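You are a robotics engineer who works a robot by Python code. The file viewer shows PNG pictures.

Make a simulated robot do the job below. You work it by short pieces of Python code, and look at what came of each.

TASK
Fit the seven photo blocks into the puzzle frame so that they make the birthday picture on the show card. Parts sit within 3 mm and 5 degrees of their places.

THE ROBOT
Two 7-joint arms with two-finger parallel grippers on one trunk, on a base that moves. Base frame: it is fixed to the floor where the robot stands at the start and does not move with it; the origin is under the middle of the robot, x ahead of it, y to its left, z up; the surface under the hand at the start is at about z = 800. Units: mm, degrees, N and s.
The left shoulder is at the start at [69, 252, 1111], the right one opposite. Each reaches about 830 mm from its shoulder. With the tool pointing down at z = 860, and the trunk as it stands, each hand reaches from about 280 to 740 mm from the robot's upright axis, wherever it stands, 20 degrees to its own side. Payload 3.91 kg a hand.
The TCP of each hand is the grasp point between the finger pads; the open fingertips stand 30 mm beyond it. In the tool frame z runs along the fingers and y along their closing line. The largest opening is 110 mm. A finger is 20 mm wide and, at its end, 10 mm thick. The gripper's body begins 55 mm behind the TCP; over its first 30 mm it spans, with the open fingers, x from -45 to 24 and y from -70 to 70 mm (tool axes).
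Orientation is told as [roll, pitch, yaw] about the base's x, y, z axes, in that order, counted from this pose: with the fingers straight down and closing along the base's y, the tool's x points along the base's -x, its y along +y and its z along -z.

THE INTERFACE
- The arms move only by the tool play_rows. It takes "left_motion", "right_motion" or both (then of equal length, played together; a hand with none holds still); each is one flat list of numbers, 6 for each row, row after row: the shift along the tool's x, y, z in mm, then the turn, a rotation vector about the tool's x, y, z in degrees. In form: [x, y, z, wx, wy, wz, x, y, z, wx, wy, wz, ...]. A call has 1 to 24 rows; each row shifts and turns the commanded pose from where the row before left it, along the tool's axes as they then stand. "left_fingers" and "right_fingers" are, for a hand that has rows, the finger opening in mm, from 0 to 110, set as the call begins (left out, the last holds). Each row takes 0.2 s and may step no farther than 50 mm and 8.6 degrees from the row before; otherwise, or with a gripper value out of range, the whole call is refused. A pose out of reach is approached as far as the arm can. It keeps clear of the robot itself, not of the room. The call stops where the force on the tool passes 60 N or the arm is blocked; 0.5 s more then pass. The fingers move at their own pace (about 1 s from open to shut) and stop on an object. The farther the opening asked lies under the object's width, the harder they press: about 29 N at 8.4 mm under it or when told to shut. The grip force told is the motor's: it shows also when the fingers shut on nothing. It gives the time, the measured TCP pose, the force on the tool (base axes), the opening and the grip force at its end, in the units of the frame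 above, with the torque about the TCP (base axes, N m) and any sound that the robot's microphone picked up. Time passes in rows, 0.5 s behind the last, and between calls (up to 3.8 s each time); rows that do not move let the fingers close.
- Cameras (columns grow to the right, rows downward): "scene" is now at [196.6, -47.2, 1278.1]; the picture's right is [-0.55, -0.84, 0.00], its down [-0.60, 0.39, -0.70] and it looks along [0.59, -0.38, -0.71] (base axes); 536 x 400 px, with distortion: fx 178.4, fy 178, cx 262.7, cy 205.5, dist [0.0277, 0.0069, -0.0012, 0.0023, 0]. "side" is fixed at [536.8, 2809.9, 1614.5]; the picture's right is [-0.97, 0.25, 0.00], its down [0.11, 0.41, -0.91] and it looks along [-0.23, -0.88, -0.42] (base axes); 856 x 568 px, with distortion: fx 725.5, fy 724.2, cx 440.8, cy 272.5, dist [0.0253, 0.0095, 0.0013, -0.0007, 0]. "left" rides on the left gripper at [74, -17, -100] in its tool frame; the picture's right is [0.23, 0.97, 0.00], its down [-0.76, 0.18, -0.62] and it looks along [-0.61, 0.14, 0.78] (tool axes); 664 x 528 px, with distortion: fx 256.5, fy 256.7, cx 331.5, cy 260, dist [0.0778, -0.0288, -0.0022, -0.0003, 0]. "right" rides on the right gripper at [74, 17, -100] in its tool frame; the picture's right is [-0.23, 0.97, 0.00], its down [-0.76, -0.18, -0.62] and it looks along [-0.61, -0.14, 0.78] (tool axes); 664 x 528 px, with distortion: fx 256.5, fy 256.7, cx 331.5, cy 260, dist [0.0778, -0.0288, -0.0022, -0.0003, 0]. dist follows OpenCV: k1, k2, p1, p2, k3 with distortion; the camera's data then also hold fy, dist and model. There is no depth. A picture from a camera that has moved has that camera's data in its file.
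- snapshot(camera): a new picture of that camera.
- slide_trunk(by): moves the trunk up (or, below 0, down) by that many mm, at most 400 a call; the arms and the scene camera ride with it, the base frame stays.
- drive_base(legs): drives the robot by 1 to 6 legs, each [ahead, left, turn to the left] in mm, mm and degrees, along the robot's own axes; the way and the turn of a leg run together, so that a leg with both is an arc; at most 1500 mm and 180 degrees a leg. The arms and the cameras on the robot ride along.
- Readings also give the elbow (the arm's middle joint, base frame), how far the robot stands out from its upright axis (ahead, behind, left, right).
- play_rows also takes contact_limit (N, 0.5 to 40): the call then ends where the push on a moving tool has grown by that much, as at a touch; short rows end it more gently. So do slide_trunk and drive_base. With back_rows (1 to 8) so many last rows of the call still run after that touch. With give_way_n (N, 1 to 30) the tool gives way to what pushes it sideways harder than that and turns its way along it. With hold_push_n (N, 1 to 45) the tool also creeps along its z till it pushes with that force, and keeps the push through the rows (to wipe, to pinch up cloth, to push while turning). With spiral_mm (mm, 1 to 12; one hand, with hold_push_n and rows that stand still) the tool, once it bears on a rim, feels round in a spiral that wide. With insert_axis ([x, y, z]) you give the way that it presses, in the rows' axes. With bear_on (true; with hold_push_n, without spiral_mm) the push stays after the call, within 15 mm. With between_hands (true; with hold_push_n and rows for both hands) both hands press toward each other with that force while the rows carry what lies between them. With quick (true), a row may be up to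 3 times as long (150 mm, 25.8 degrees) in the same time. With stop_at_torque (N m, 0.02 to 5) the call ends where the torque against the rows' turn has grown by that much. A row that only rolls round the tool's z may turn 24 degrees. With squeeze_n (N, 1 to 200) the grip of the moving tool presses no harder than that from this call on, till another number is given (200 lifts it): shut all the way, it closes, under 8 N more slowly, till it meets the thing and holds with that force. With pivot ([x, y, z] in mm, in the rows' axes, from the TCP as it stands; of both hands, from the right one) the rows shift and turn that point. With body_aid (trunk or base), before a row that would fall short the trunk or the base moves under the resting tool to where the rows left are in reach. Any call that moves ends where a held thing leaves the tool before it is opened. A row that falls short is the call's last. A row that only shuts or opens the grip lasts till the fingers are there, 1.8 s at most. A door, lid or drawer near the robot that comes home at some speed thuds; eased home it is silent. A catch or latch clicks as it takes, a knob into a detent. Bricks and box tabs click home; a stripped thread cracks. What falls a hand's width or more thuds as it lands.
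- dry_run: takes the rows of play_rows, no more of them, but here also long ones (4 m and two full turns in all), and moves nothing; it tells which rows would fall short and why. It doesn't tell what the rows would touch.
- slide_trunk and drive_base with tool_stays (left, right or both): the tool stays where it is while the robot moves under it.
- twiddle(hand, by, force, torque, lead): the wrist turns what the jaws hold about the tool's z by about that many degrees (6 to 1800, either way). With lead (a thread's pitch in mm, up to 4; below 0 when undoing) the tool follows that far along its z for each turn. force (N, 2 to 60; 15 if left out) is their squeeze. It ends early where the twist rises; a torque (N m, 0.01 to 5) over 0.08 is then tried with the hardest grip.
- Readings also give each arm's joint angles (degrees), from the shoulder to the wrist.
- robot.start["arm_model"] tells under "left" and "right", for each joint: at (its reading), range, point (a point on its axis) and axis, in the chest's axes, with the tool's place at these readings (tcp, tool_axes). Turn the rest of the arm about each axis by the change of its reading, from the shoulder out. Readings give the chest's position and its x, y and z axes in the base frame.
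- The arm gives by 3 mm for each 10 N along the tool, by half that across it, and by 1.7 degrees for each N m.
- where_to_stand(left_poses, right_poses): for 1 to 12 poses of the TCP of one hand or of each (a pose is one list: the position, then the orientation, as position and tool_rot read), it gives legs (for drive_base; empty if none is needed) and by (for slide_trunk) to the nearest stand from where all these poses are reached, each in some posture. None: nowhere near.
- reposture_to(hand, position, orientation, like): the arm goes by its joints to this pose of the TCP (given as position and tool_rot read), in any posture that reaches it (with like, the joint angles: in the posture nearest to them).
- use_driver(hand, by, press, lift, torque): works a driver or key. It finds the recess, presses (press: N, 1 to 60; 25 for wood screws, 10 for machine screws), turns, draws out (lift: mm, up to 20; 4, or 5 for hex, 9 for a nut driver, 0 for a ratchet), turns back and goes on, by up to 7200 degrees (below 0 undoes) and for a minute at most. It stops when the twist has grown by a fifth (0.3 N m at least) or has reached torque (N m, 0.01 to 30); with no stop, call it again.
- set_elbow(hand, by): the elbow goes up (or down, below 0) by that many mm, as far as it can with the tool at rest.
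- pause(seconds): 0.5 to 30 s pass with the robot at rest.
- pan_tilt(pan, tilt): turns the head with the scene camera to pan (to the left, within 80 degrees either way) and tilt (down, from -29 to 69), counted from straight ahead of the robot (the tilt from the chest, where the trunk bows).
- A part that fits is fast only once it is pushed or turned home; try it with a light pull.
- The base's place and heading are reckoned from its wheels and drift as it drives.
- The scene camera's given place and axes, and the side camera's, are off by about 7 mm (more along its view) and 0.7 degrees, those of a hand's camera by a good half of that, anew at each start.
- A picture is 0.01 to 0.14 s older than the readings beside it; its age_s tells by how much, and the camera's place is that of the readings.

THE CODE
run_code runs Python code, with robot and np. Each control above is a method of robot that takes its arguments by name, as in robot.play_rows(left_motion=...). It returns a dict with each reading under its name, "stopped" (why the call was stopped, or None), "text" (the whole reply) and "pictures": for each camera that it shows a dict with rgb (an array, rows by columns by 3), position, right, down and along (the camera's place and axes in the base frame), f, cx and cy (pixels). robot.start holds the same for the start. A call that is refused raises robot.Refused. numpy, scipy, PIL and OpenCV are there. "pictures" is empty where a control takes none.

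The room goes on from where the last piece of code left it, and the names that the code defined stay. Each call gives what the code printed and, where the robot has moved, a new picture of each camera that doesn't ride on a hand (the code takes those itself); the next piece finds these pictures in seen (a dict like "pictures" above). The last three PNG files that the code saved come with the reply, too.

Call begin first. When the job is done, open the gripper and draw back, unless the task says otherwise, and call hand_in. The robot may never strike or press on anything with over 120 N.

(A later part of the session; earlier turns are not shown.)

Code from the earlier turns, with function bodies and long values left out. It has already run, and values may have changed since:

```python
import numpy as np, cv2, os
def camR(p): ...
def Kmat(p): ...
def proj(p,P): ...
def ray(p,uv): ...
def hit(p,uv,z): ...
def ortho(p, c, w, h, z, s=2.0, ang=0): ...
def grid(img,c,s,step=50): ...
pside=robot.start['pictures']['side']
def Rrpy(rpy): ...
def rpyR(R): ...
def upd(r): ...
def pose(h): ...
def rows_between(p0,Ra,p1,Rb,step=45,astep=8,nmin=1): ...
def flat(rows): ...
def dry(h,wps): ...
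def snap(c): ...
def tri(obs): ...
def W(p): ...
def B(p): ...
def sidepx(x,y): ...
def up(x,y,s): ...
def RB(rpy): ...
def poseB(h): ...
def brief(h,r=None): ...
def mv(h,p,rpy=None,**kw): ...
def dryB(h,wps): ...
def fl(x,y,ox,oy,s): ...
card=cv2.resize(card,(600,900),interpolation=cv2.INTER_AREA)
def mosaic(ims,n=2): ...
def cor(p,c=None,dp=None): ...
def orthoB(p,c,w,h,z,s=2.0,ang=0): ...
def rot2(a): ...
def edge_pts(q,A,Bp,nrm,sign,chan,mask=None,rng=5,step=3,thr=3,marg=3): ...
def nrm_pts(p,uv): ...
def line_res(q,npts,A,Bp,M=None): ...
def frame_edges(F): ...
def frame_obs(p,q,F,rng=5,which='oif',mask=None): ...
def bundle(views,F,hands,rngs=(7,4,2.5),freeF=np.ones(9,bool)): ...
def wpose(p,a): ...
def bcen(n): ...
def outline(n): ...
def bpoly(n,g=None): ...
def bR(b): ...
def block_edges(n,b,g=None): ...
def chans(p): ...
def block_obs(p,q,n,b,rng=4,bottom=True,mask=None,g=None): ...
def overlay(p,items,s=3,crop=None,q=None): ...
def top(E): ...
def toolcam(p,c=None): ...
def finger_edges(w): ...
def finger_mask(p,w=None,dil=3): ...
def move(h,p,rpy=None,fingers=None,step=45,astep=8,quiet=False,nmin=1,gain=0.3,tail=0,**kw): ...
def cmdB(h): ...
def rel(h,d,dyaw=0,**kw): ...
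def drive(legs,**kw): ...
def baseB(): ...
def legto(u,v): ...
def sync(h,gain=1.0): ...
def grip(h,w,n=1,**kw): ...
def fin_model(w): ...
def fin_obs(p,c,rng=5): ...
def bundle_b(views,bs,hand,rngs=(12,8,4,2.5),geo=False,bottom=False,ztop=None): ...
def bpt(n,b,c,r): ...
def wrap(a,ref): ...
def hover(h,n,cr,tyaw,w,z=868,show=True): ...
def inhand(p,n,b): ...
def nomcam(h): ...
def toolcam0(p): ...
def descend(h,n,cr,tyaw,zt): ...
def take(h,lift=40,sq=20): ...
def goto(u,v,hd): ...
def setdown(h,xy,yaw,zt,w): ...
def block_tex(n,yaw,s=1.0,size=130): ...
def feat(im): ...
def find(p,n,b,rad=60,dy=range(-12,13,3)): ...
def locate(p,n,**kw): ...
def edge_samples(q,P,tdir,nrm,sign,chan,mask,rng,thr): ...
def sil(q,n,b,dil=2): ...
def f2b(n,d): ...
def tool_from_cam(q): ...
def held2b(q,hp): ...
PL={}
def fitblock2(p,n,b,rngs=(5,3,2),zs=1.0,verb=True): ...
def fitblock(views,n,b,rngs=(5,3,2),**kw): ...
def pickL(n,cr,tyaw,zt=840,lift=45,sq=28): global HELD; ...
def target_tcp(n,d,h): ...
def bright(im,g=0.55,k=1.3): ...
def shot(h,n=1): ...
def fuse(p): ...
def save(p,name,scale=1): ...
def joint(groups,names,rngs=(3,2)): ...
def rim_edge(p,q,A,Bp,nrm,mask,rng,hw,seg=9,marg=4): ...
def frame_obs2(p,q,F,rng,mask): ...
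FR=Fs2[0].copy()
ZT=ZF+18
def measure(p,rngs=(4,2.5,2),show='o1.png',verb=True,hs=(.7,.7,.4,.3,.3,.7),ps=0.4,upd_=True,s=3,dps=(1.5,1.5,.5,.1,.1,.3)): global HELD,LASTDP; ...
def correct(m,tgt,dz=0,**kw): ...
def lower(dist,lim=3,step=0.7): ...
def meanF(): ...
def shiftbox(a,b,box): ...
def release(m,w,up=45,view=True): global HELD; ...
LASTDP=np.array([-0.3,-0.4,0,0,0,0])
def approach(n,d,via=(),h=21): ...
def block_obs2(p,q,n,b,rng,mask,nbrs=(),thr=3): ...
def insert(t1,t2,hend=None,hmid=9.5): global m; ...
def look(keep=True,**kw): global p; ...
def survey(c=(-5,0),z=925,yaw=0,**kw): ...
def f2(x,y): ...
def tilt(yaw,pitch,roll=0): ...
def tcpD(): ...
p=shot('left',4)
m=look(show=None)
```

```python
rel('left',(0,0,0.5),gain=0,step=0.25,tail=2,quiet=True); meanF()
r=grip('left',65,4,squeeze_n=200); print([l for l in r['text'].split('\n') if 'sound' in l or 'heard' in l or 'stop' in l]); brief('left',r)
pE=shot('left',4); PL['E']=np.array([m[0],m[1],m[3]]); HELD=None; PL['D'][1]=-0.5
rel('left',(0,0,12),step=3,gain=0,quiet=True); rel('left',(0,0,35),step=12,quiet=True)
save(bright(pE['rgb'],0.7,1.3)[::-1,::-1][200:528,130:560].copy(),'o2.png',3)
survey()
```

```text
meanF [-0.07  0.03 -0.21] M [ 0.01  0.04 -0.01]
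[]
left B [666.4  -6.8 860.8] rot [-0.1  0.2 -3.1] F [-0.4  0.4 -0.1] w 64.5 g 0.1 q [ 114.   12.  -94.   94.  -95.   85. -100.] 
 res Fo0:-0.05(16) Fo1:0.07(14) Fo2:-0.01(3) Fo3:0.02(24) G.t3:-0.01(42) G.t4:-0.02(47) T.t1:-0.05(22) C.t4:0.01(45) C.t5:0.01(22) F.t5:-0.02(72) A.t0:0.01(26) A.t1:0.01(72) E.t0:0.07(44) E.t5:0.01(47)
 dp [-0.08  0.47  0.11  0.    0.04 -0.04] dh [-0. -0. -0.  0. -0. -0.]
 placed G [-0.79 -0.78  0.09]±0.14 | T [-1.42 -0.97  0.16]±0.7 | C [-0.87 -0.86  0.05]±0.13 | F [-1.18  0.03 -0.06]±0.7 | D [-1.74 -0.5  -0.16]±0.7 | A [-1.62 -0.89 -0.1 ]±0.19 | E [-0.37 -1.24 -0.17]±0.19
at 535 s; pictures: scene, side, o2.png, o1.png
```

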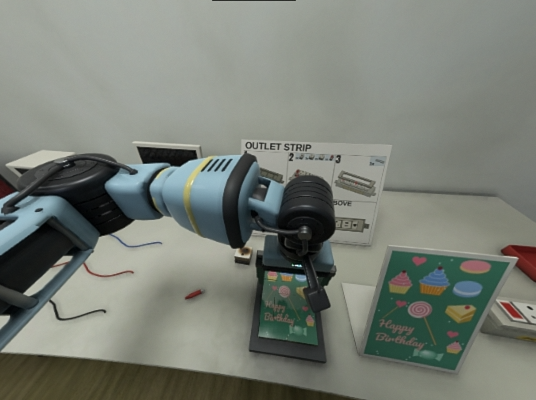

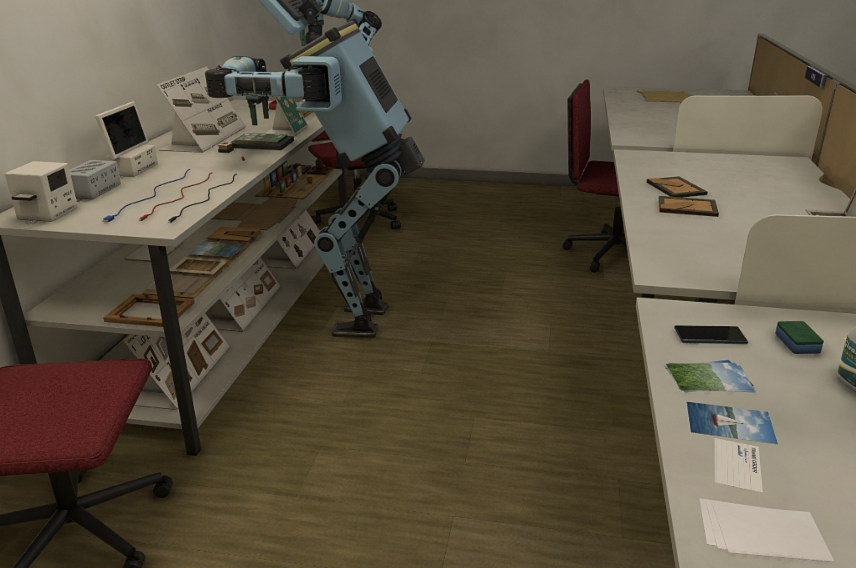

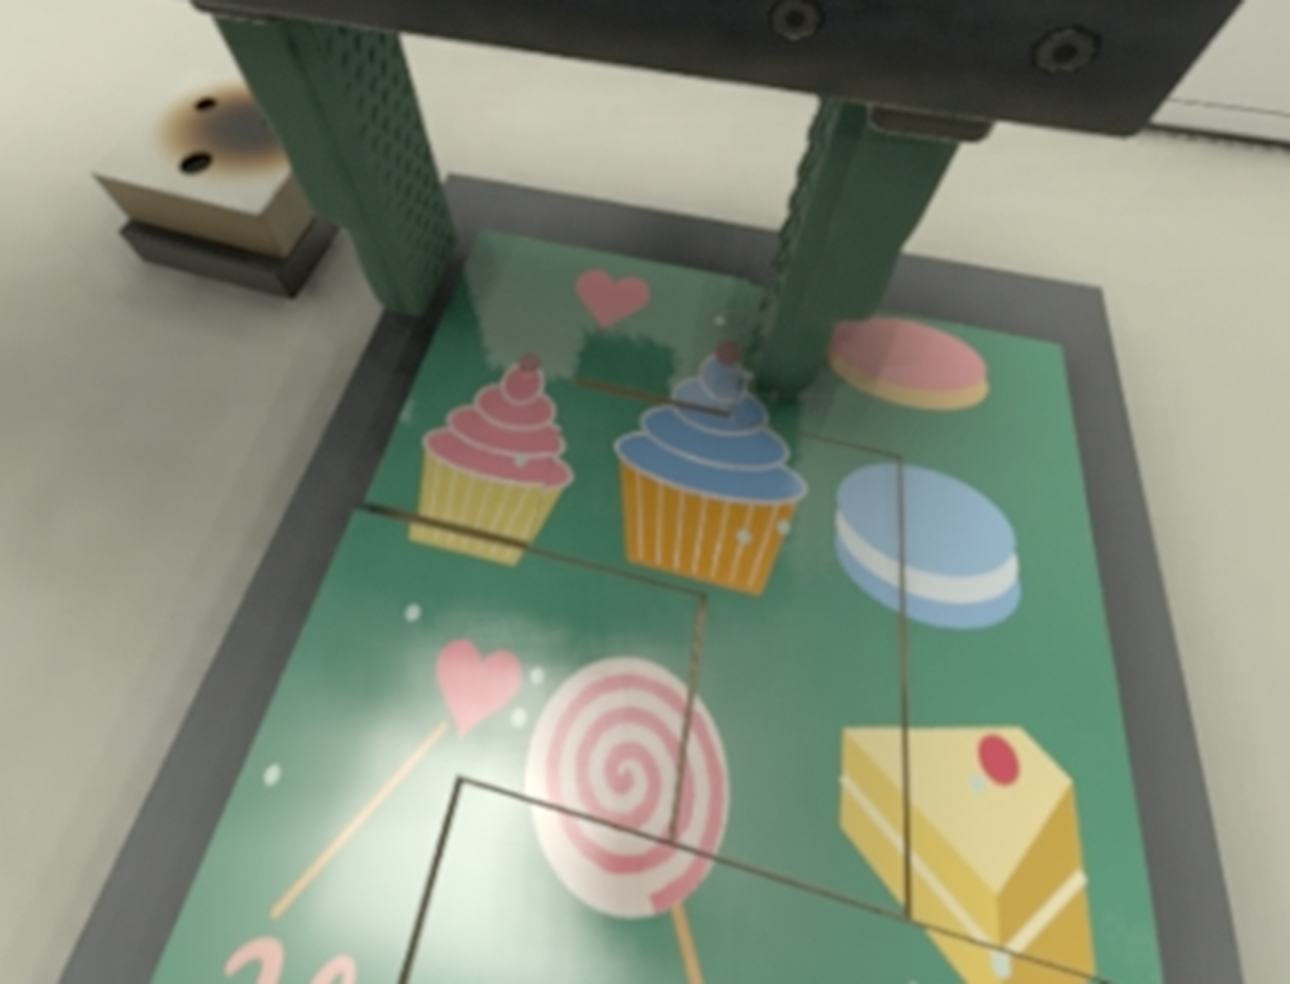

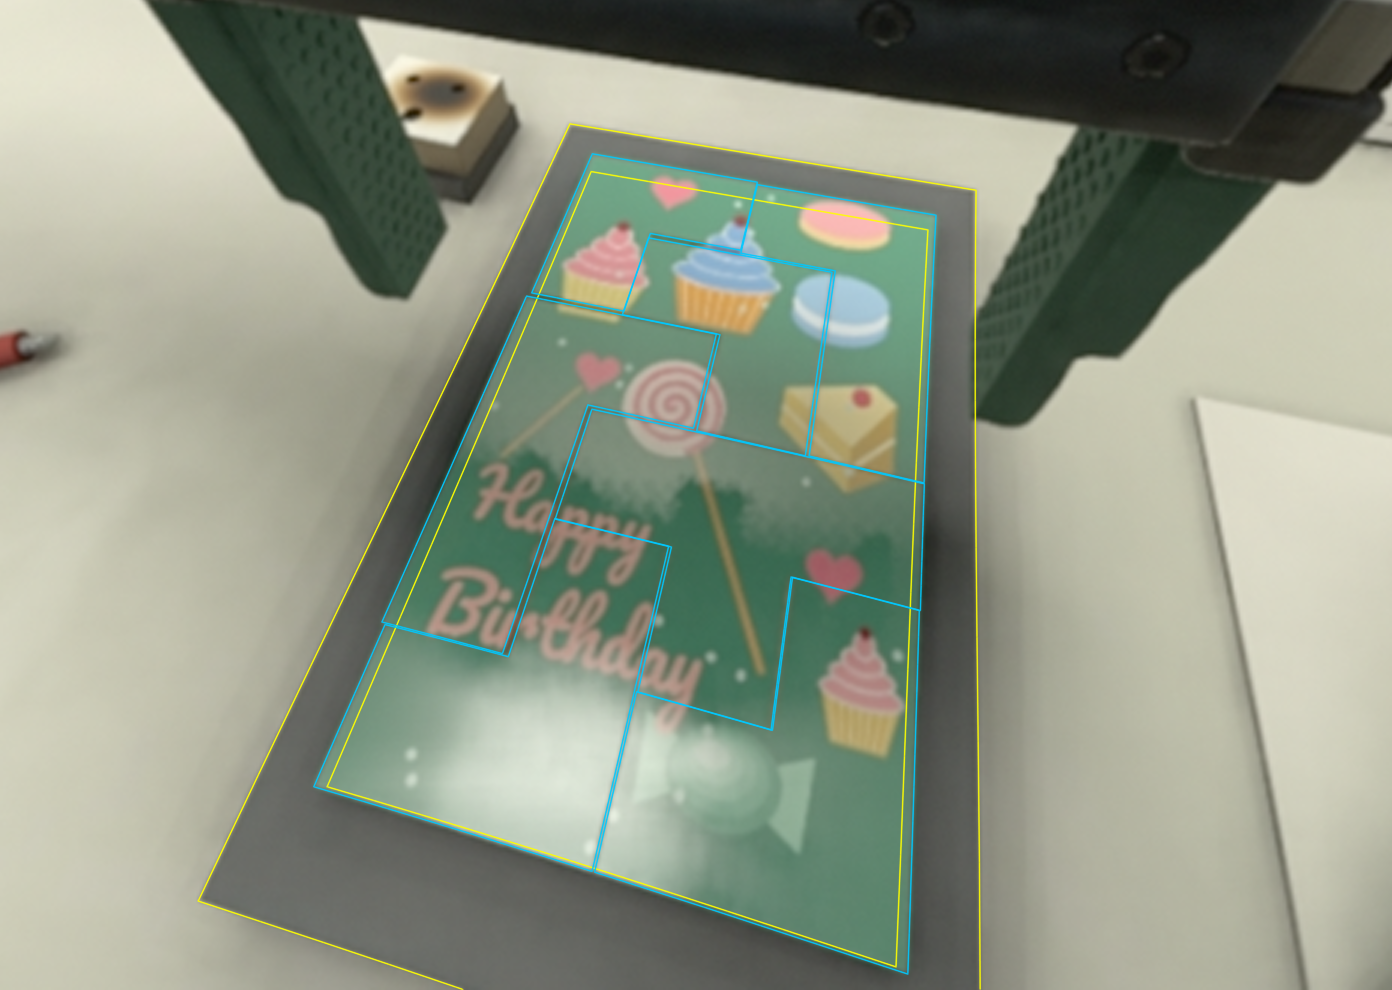

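```python
pF1=p; dp1=LASTDP.copy(); PL1={k:v.copy() for k,v in PL.items()}
mv('left',(590,0,930),(0,0,90),step=30,quiet=True)
survey((5,0),925,yaw=180,show=None); pF2=p; dp2=LASTDP.copy()
o1=ortho(cor(pF1,None,dp1),FR[:2],160,230,ZT,4,FR[2]); o2=ortho(cor(pF2,None,dp2),FR[:2],160,230,ZT,4,FR[2])
cd=np.full_like(o1,90); cd[100:820,80:560]=cv2.resize(card,(480,720))
save(np.hstack([bright(o1,.8,1.3),bright(cd,.8,1.3),bright(o2,.8,1.3)]),'o1.png')
mv('left',(590,0,930),(0,0,90),step=30,quiet=True)
mv('left',(560,40,930),(0,0,0),step=30,quiet=True)
```

```text
res Fo0:-0.00(3) Fo1:0.05(24) Fo2:-0.05(16) Fo3:0.04(14) G.t3:0.02(42) G.t4:-0.00(47) T.t1:0.00(22) C.t4:0.00(45) C.t5:0.01(22) F.t5:0.00(72) A.t0:0.00(26) A.t1:-0.01(72) E.t0:0.03(43) E.t5:0.01(47)
 dp [-0.11  0.41  0.18 -0.01  0.   -0.01] dh [-0.  0.  0. -0. -0. -0.]
 placed G [-0.56 -0.68 -0.09]±0.18 | T [-1.42 -0.69 -0.06]±0.7 | C [-0.57 -0.81  0.09]±0.19 | F [-1.18  0.1  -0.05]±0.7 | D [-1.74 -0.5  -0.16]±0.7 | A [-1.57 -0.71  0.01]±0.12 | E [-0.27 -1.11 -0.16]±0.13
at 546 s; pictures: scene, side, o1.png
```

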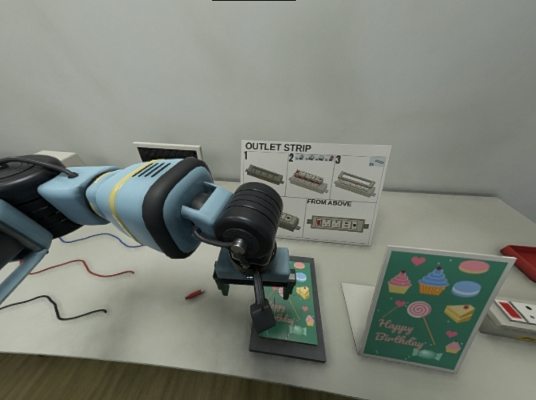

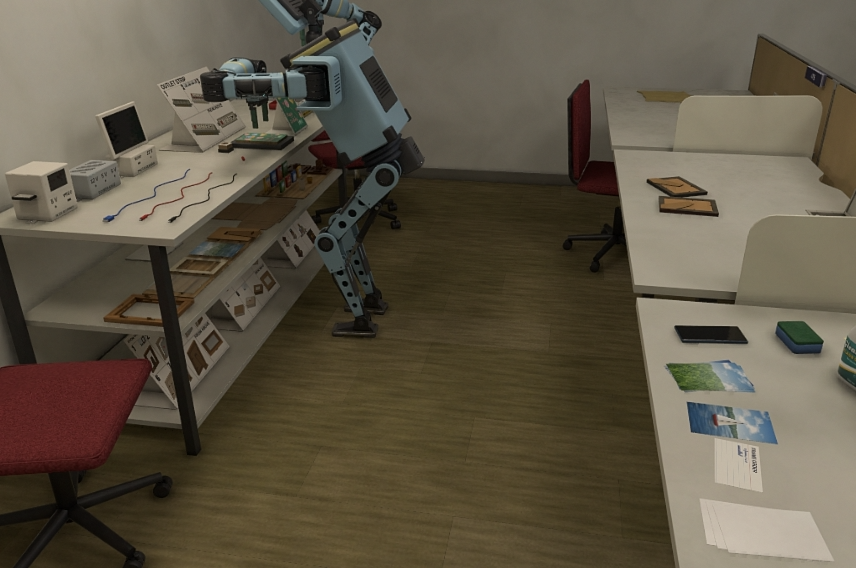

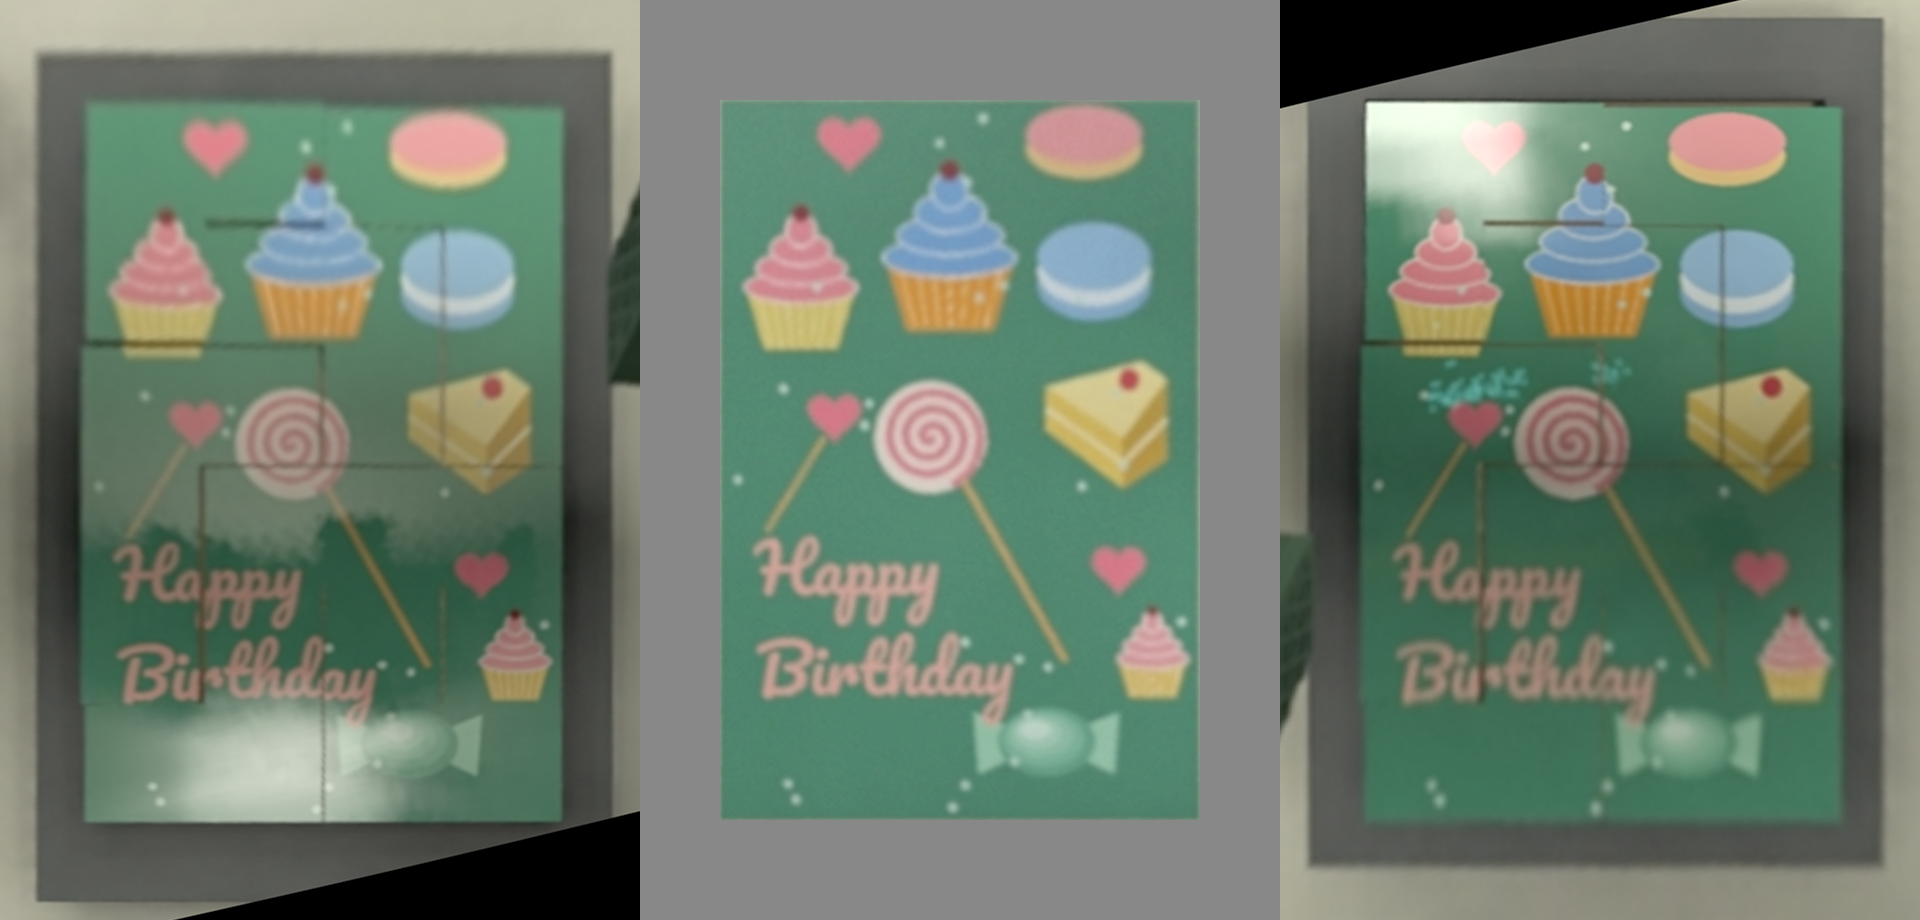

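```python
mv('left',(530,220,1120),(0,0,0),fingers=110,step=35)
grip('right',110,3,squeeze_n=200)
r=drive([[-190,0,0]]); brief('left'); brief('right')
r=upd(robot.pan_tilt(pan=0,tilt=38))
sd2=snap('side')
save(np.vstack([pside['rgb'][55:235,0:360],sd2['rgb'][55:235,0:360]]),'o1.png',4)
save(snap('scene'),'o2.png',2.5)
```

```text
left B [ 532.2  220.3 1121.9] rot [0. 0. 0.] F [ 0.5  0.2 -0.1] w 110.1 g 0.0 q [142.  53. -73. 129. -56. 107. -96.] 
base B [18.6 12.9] hd -1.0 stop None out [377.0, 300.0, 571.0, 644.0] trunk [-375.0, 139.0]
left B [ 349.   224.4 1120.6] rot [ 0.1 -0.1  0. ] F [0.4 0.4 0.2] w 110.1 g 0.0 q [142.  53. -73. 129. -56. 107. -96.] 
right B [ 272.3 -402.8 1180. ] rot [  0.2   0.  -40.7] F [ 0.9 -0.8  0.2] w 109.6 g 0.1 q [  58.  108.   14.  122.  -49.  115. -100.]
at 552 s; pictures: scene, side, o1.png, o2.png
```

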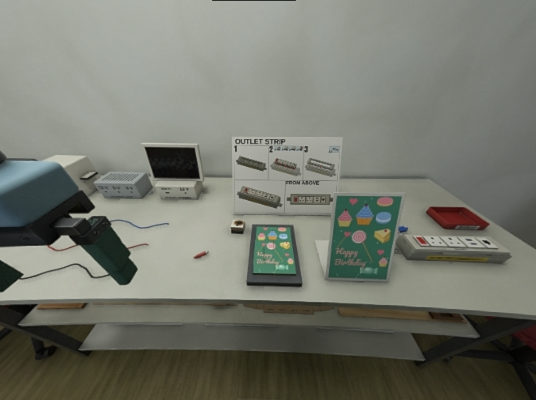

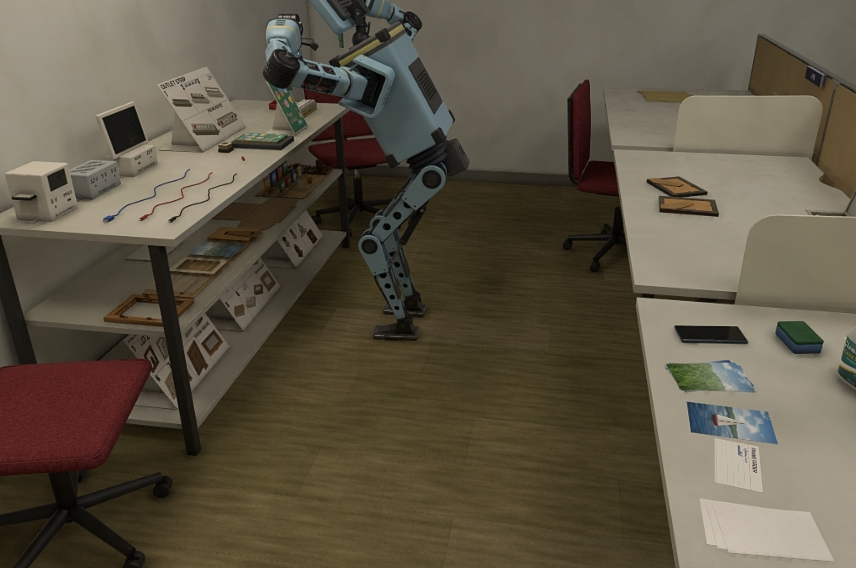

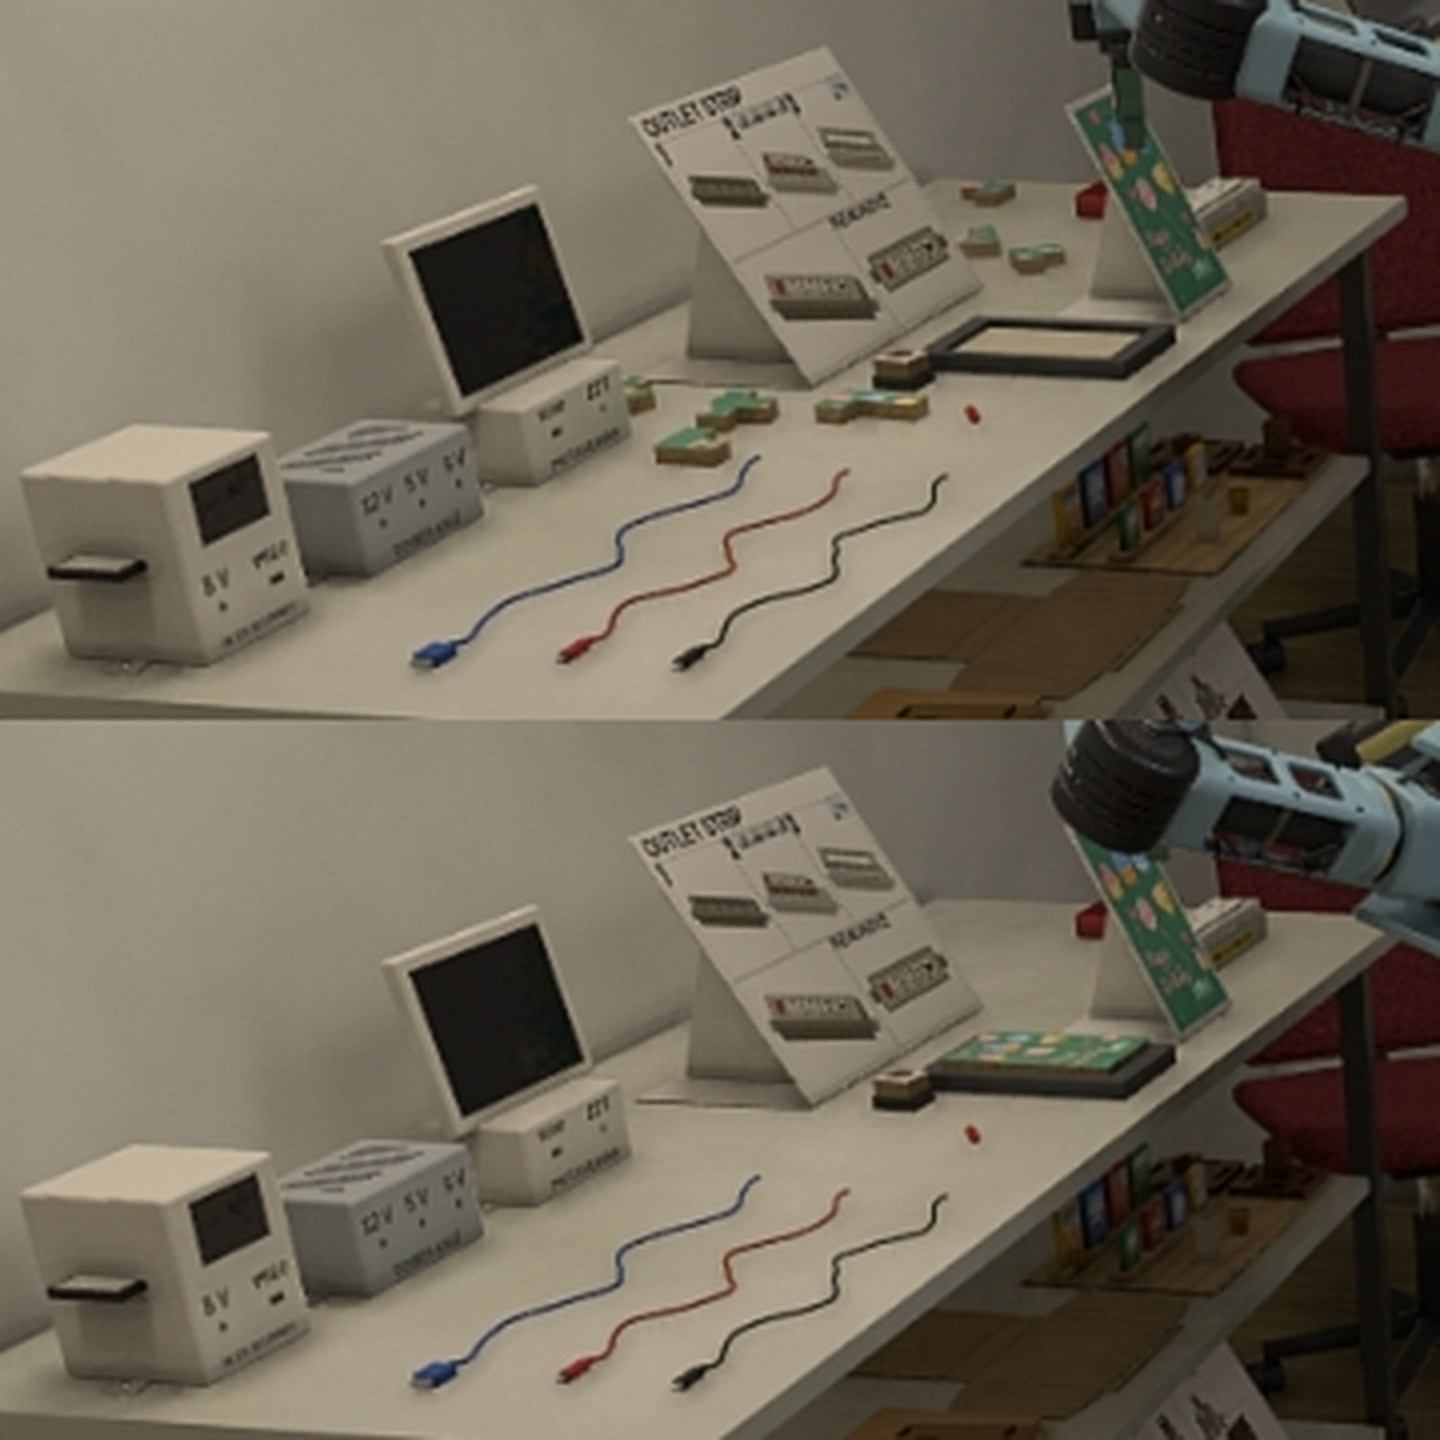

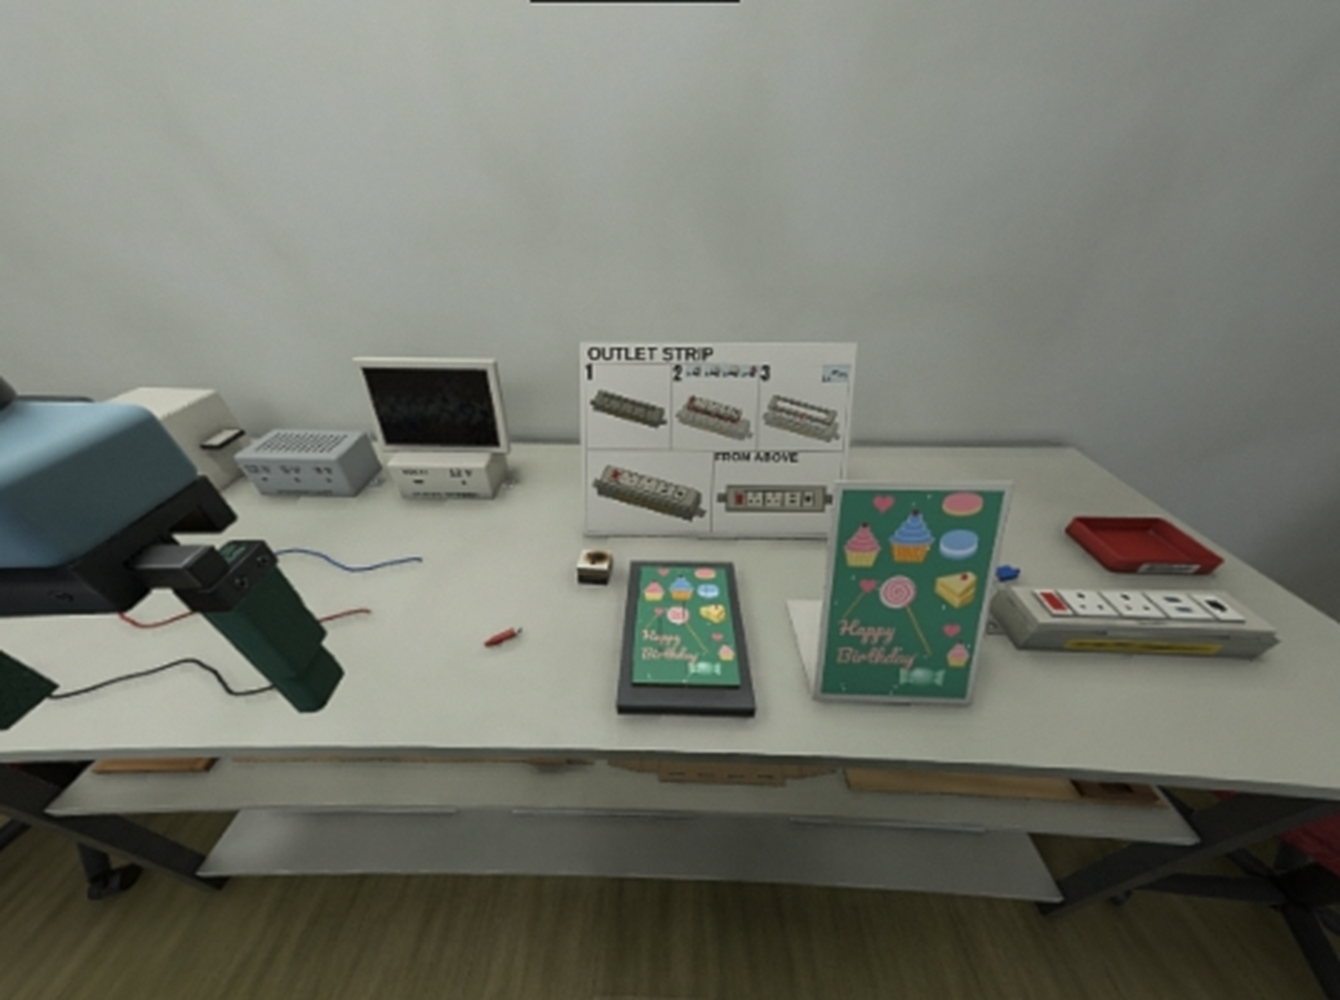

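Request:
hand_in()

```text
Handed in.
```

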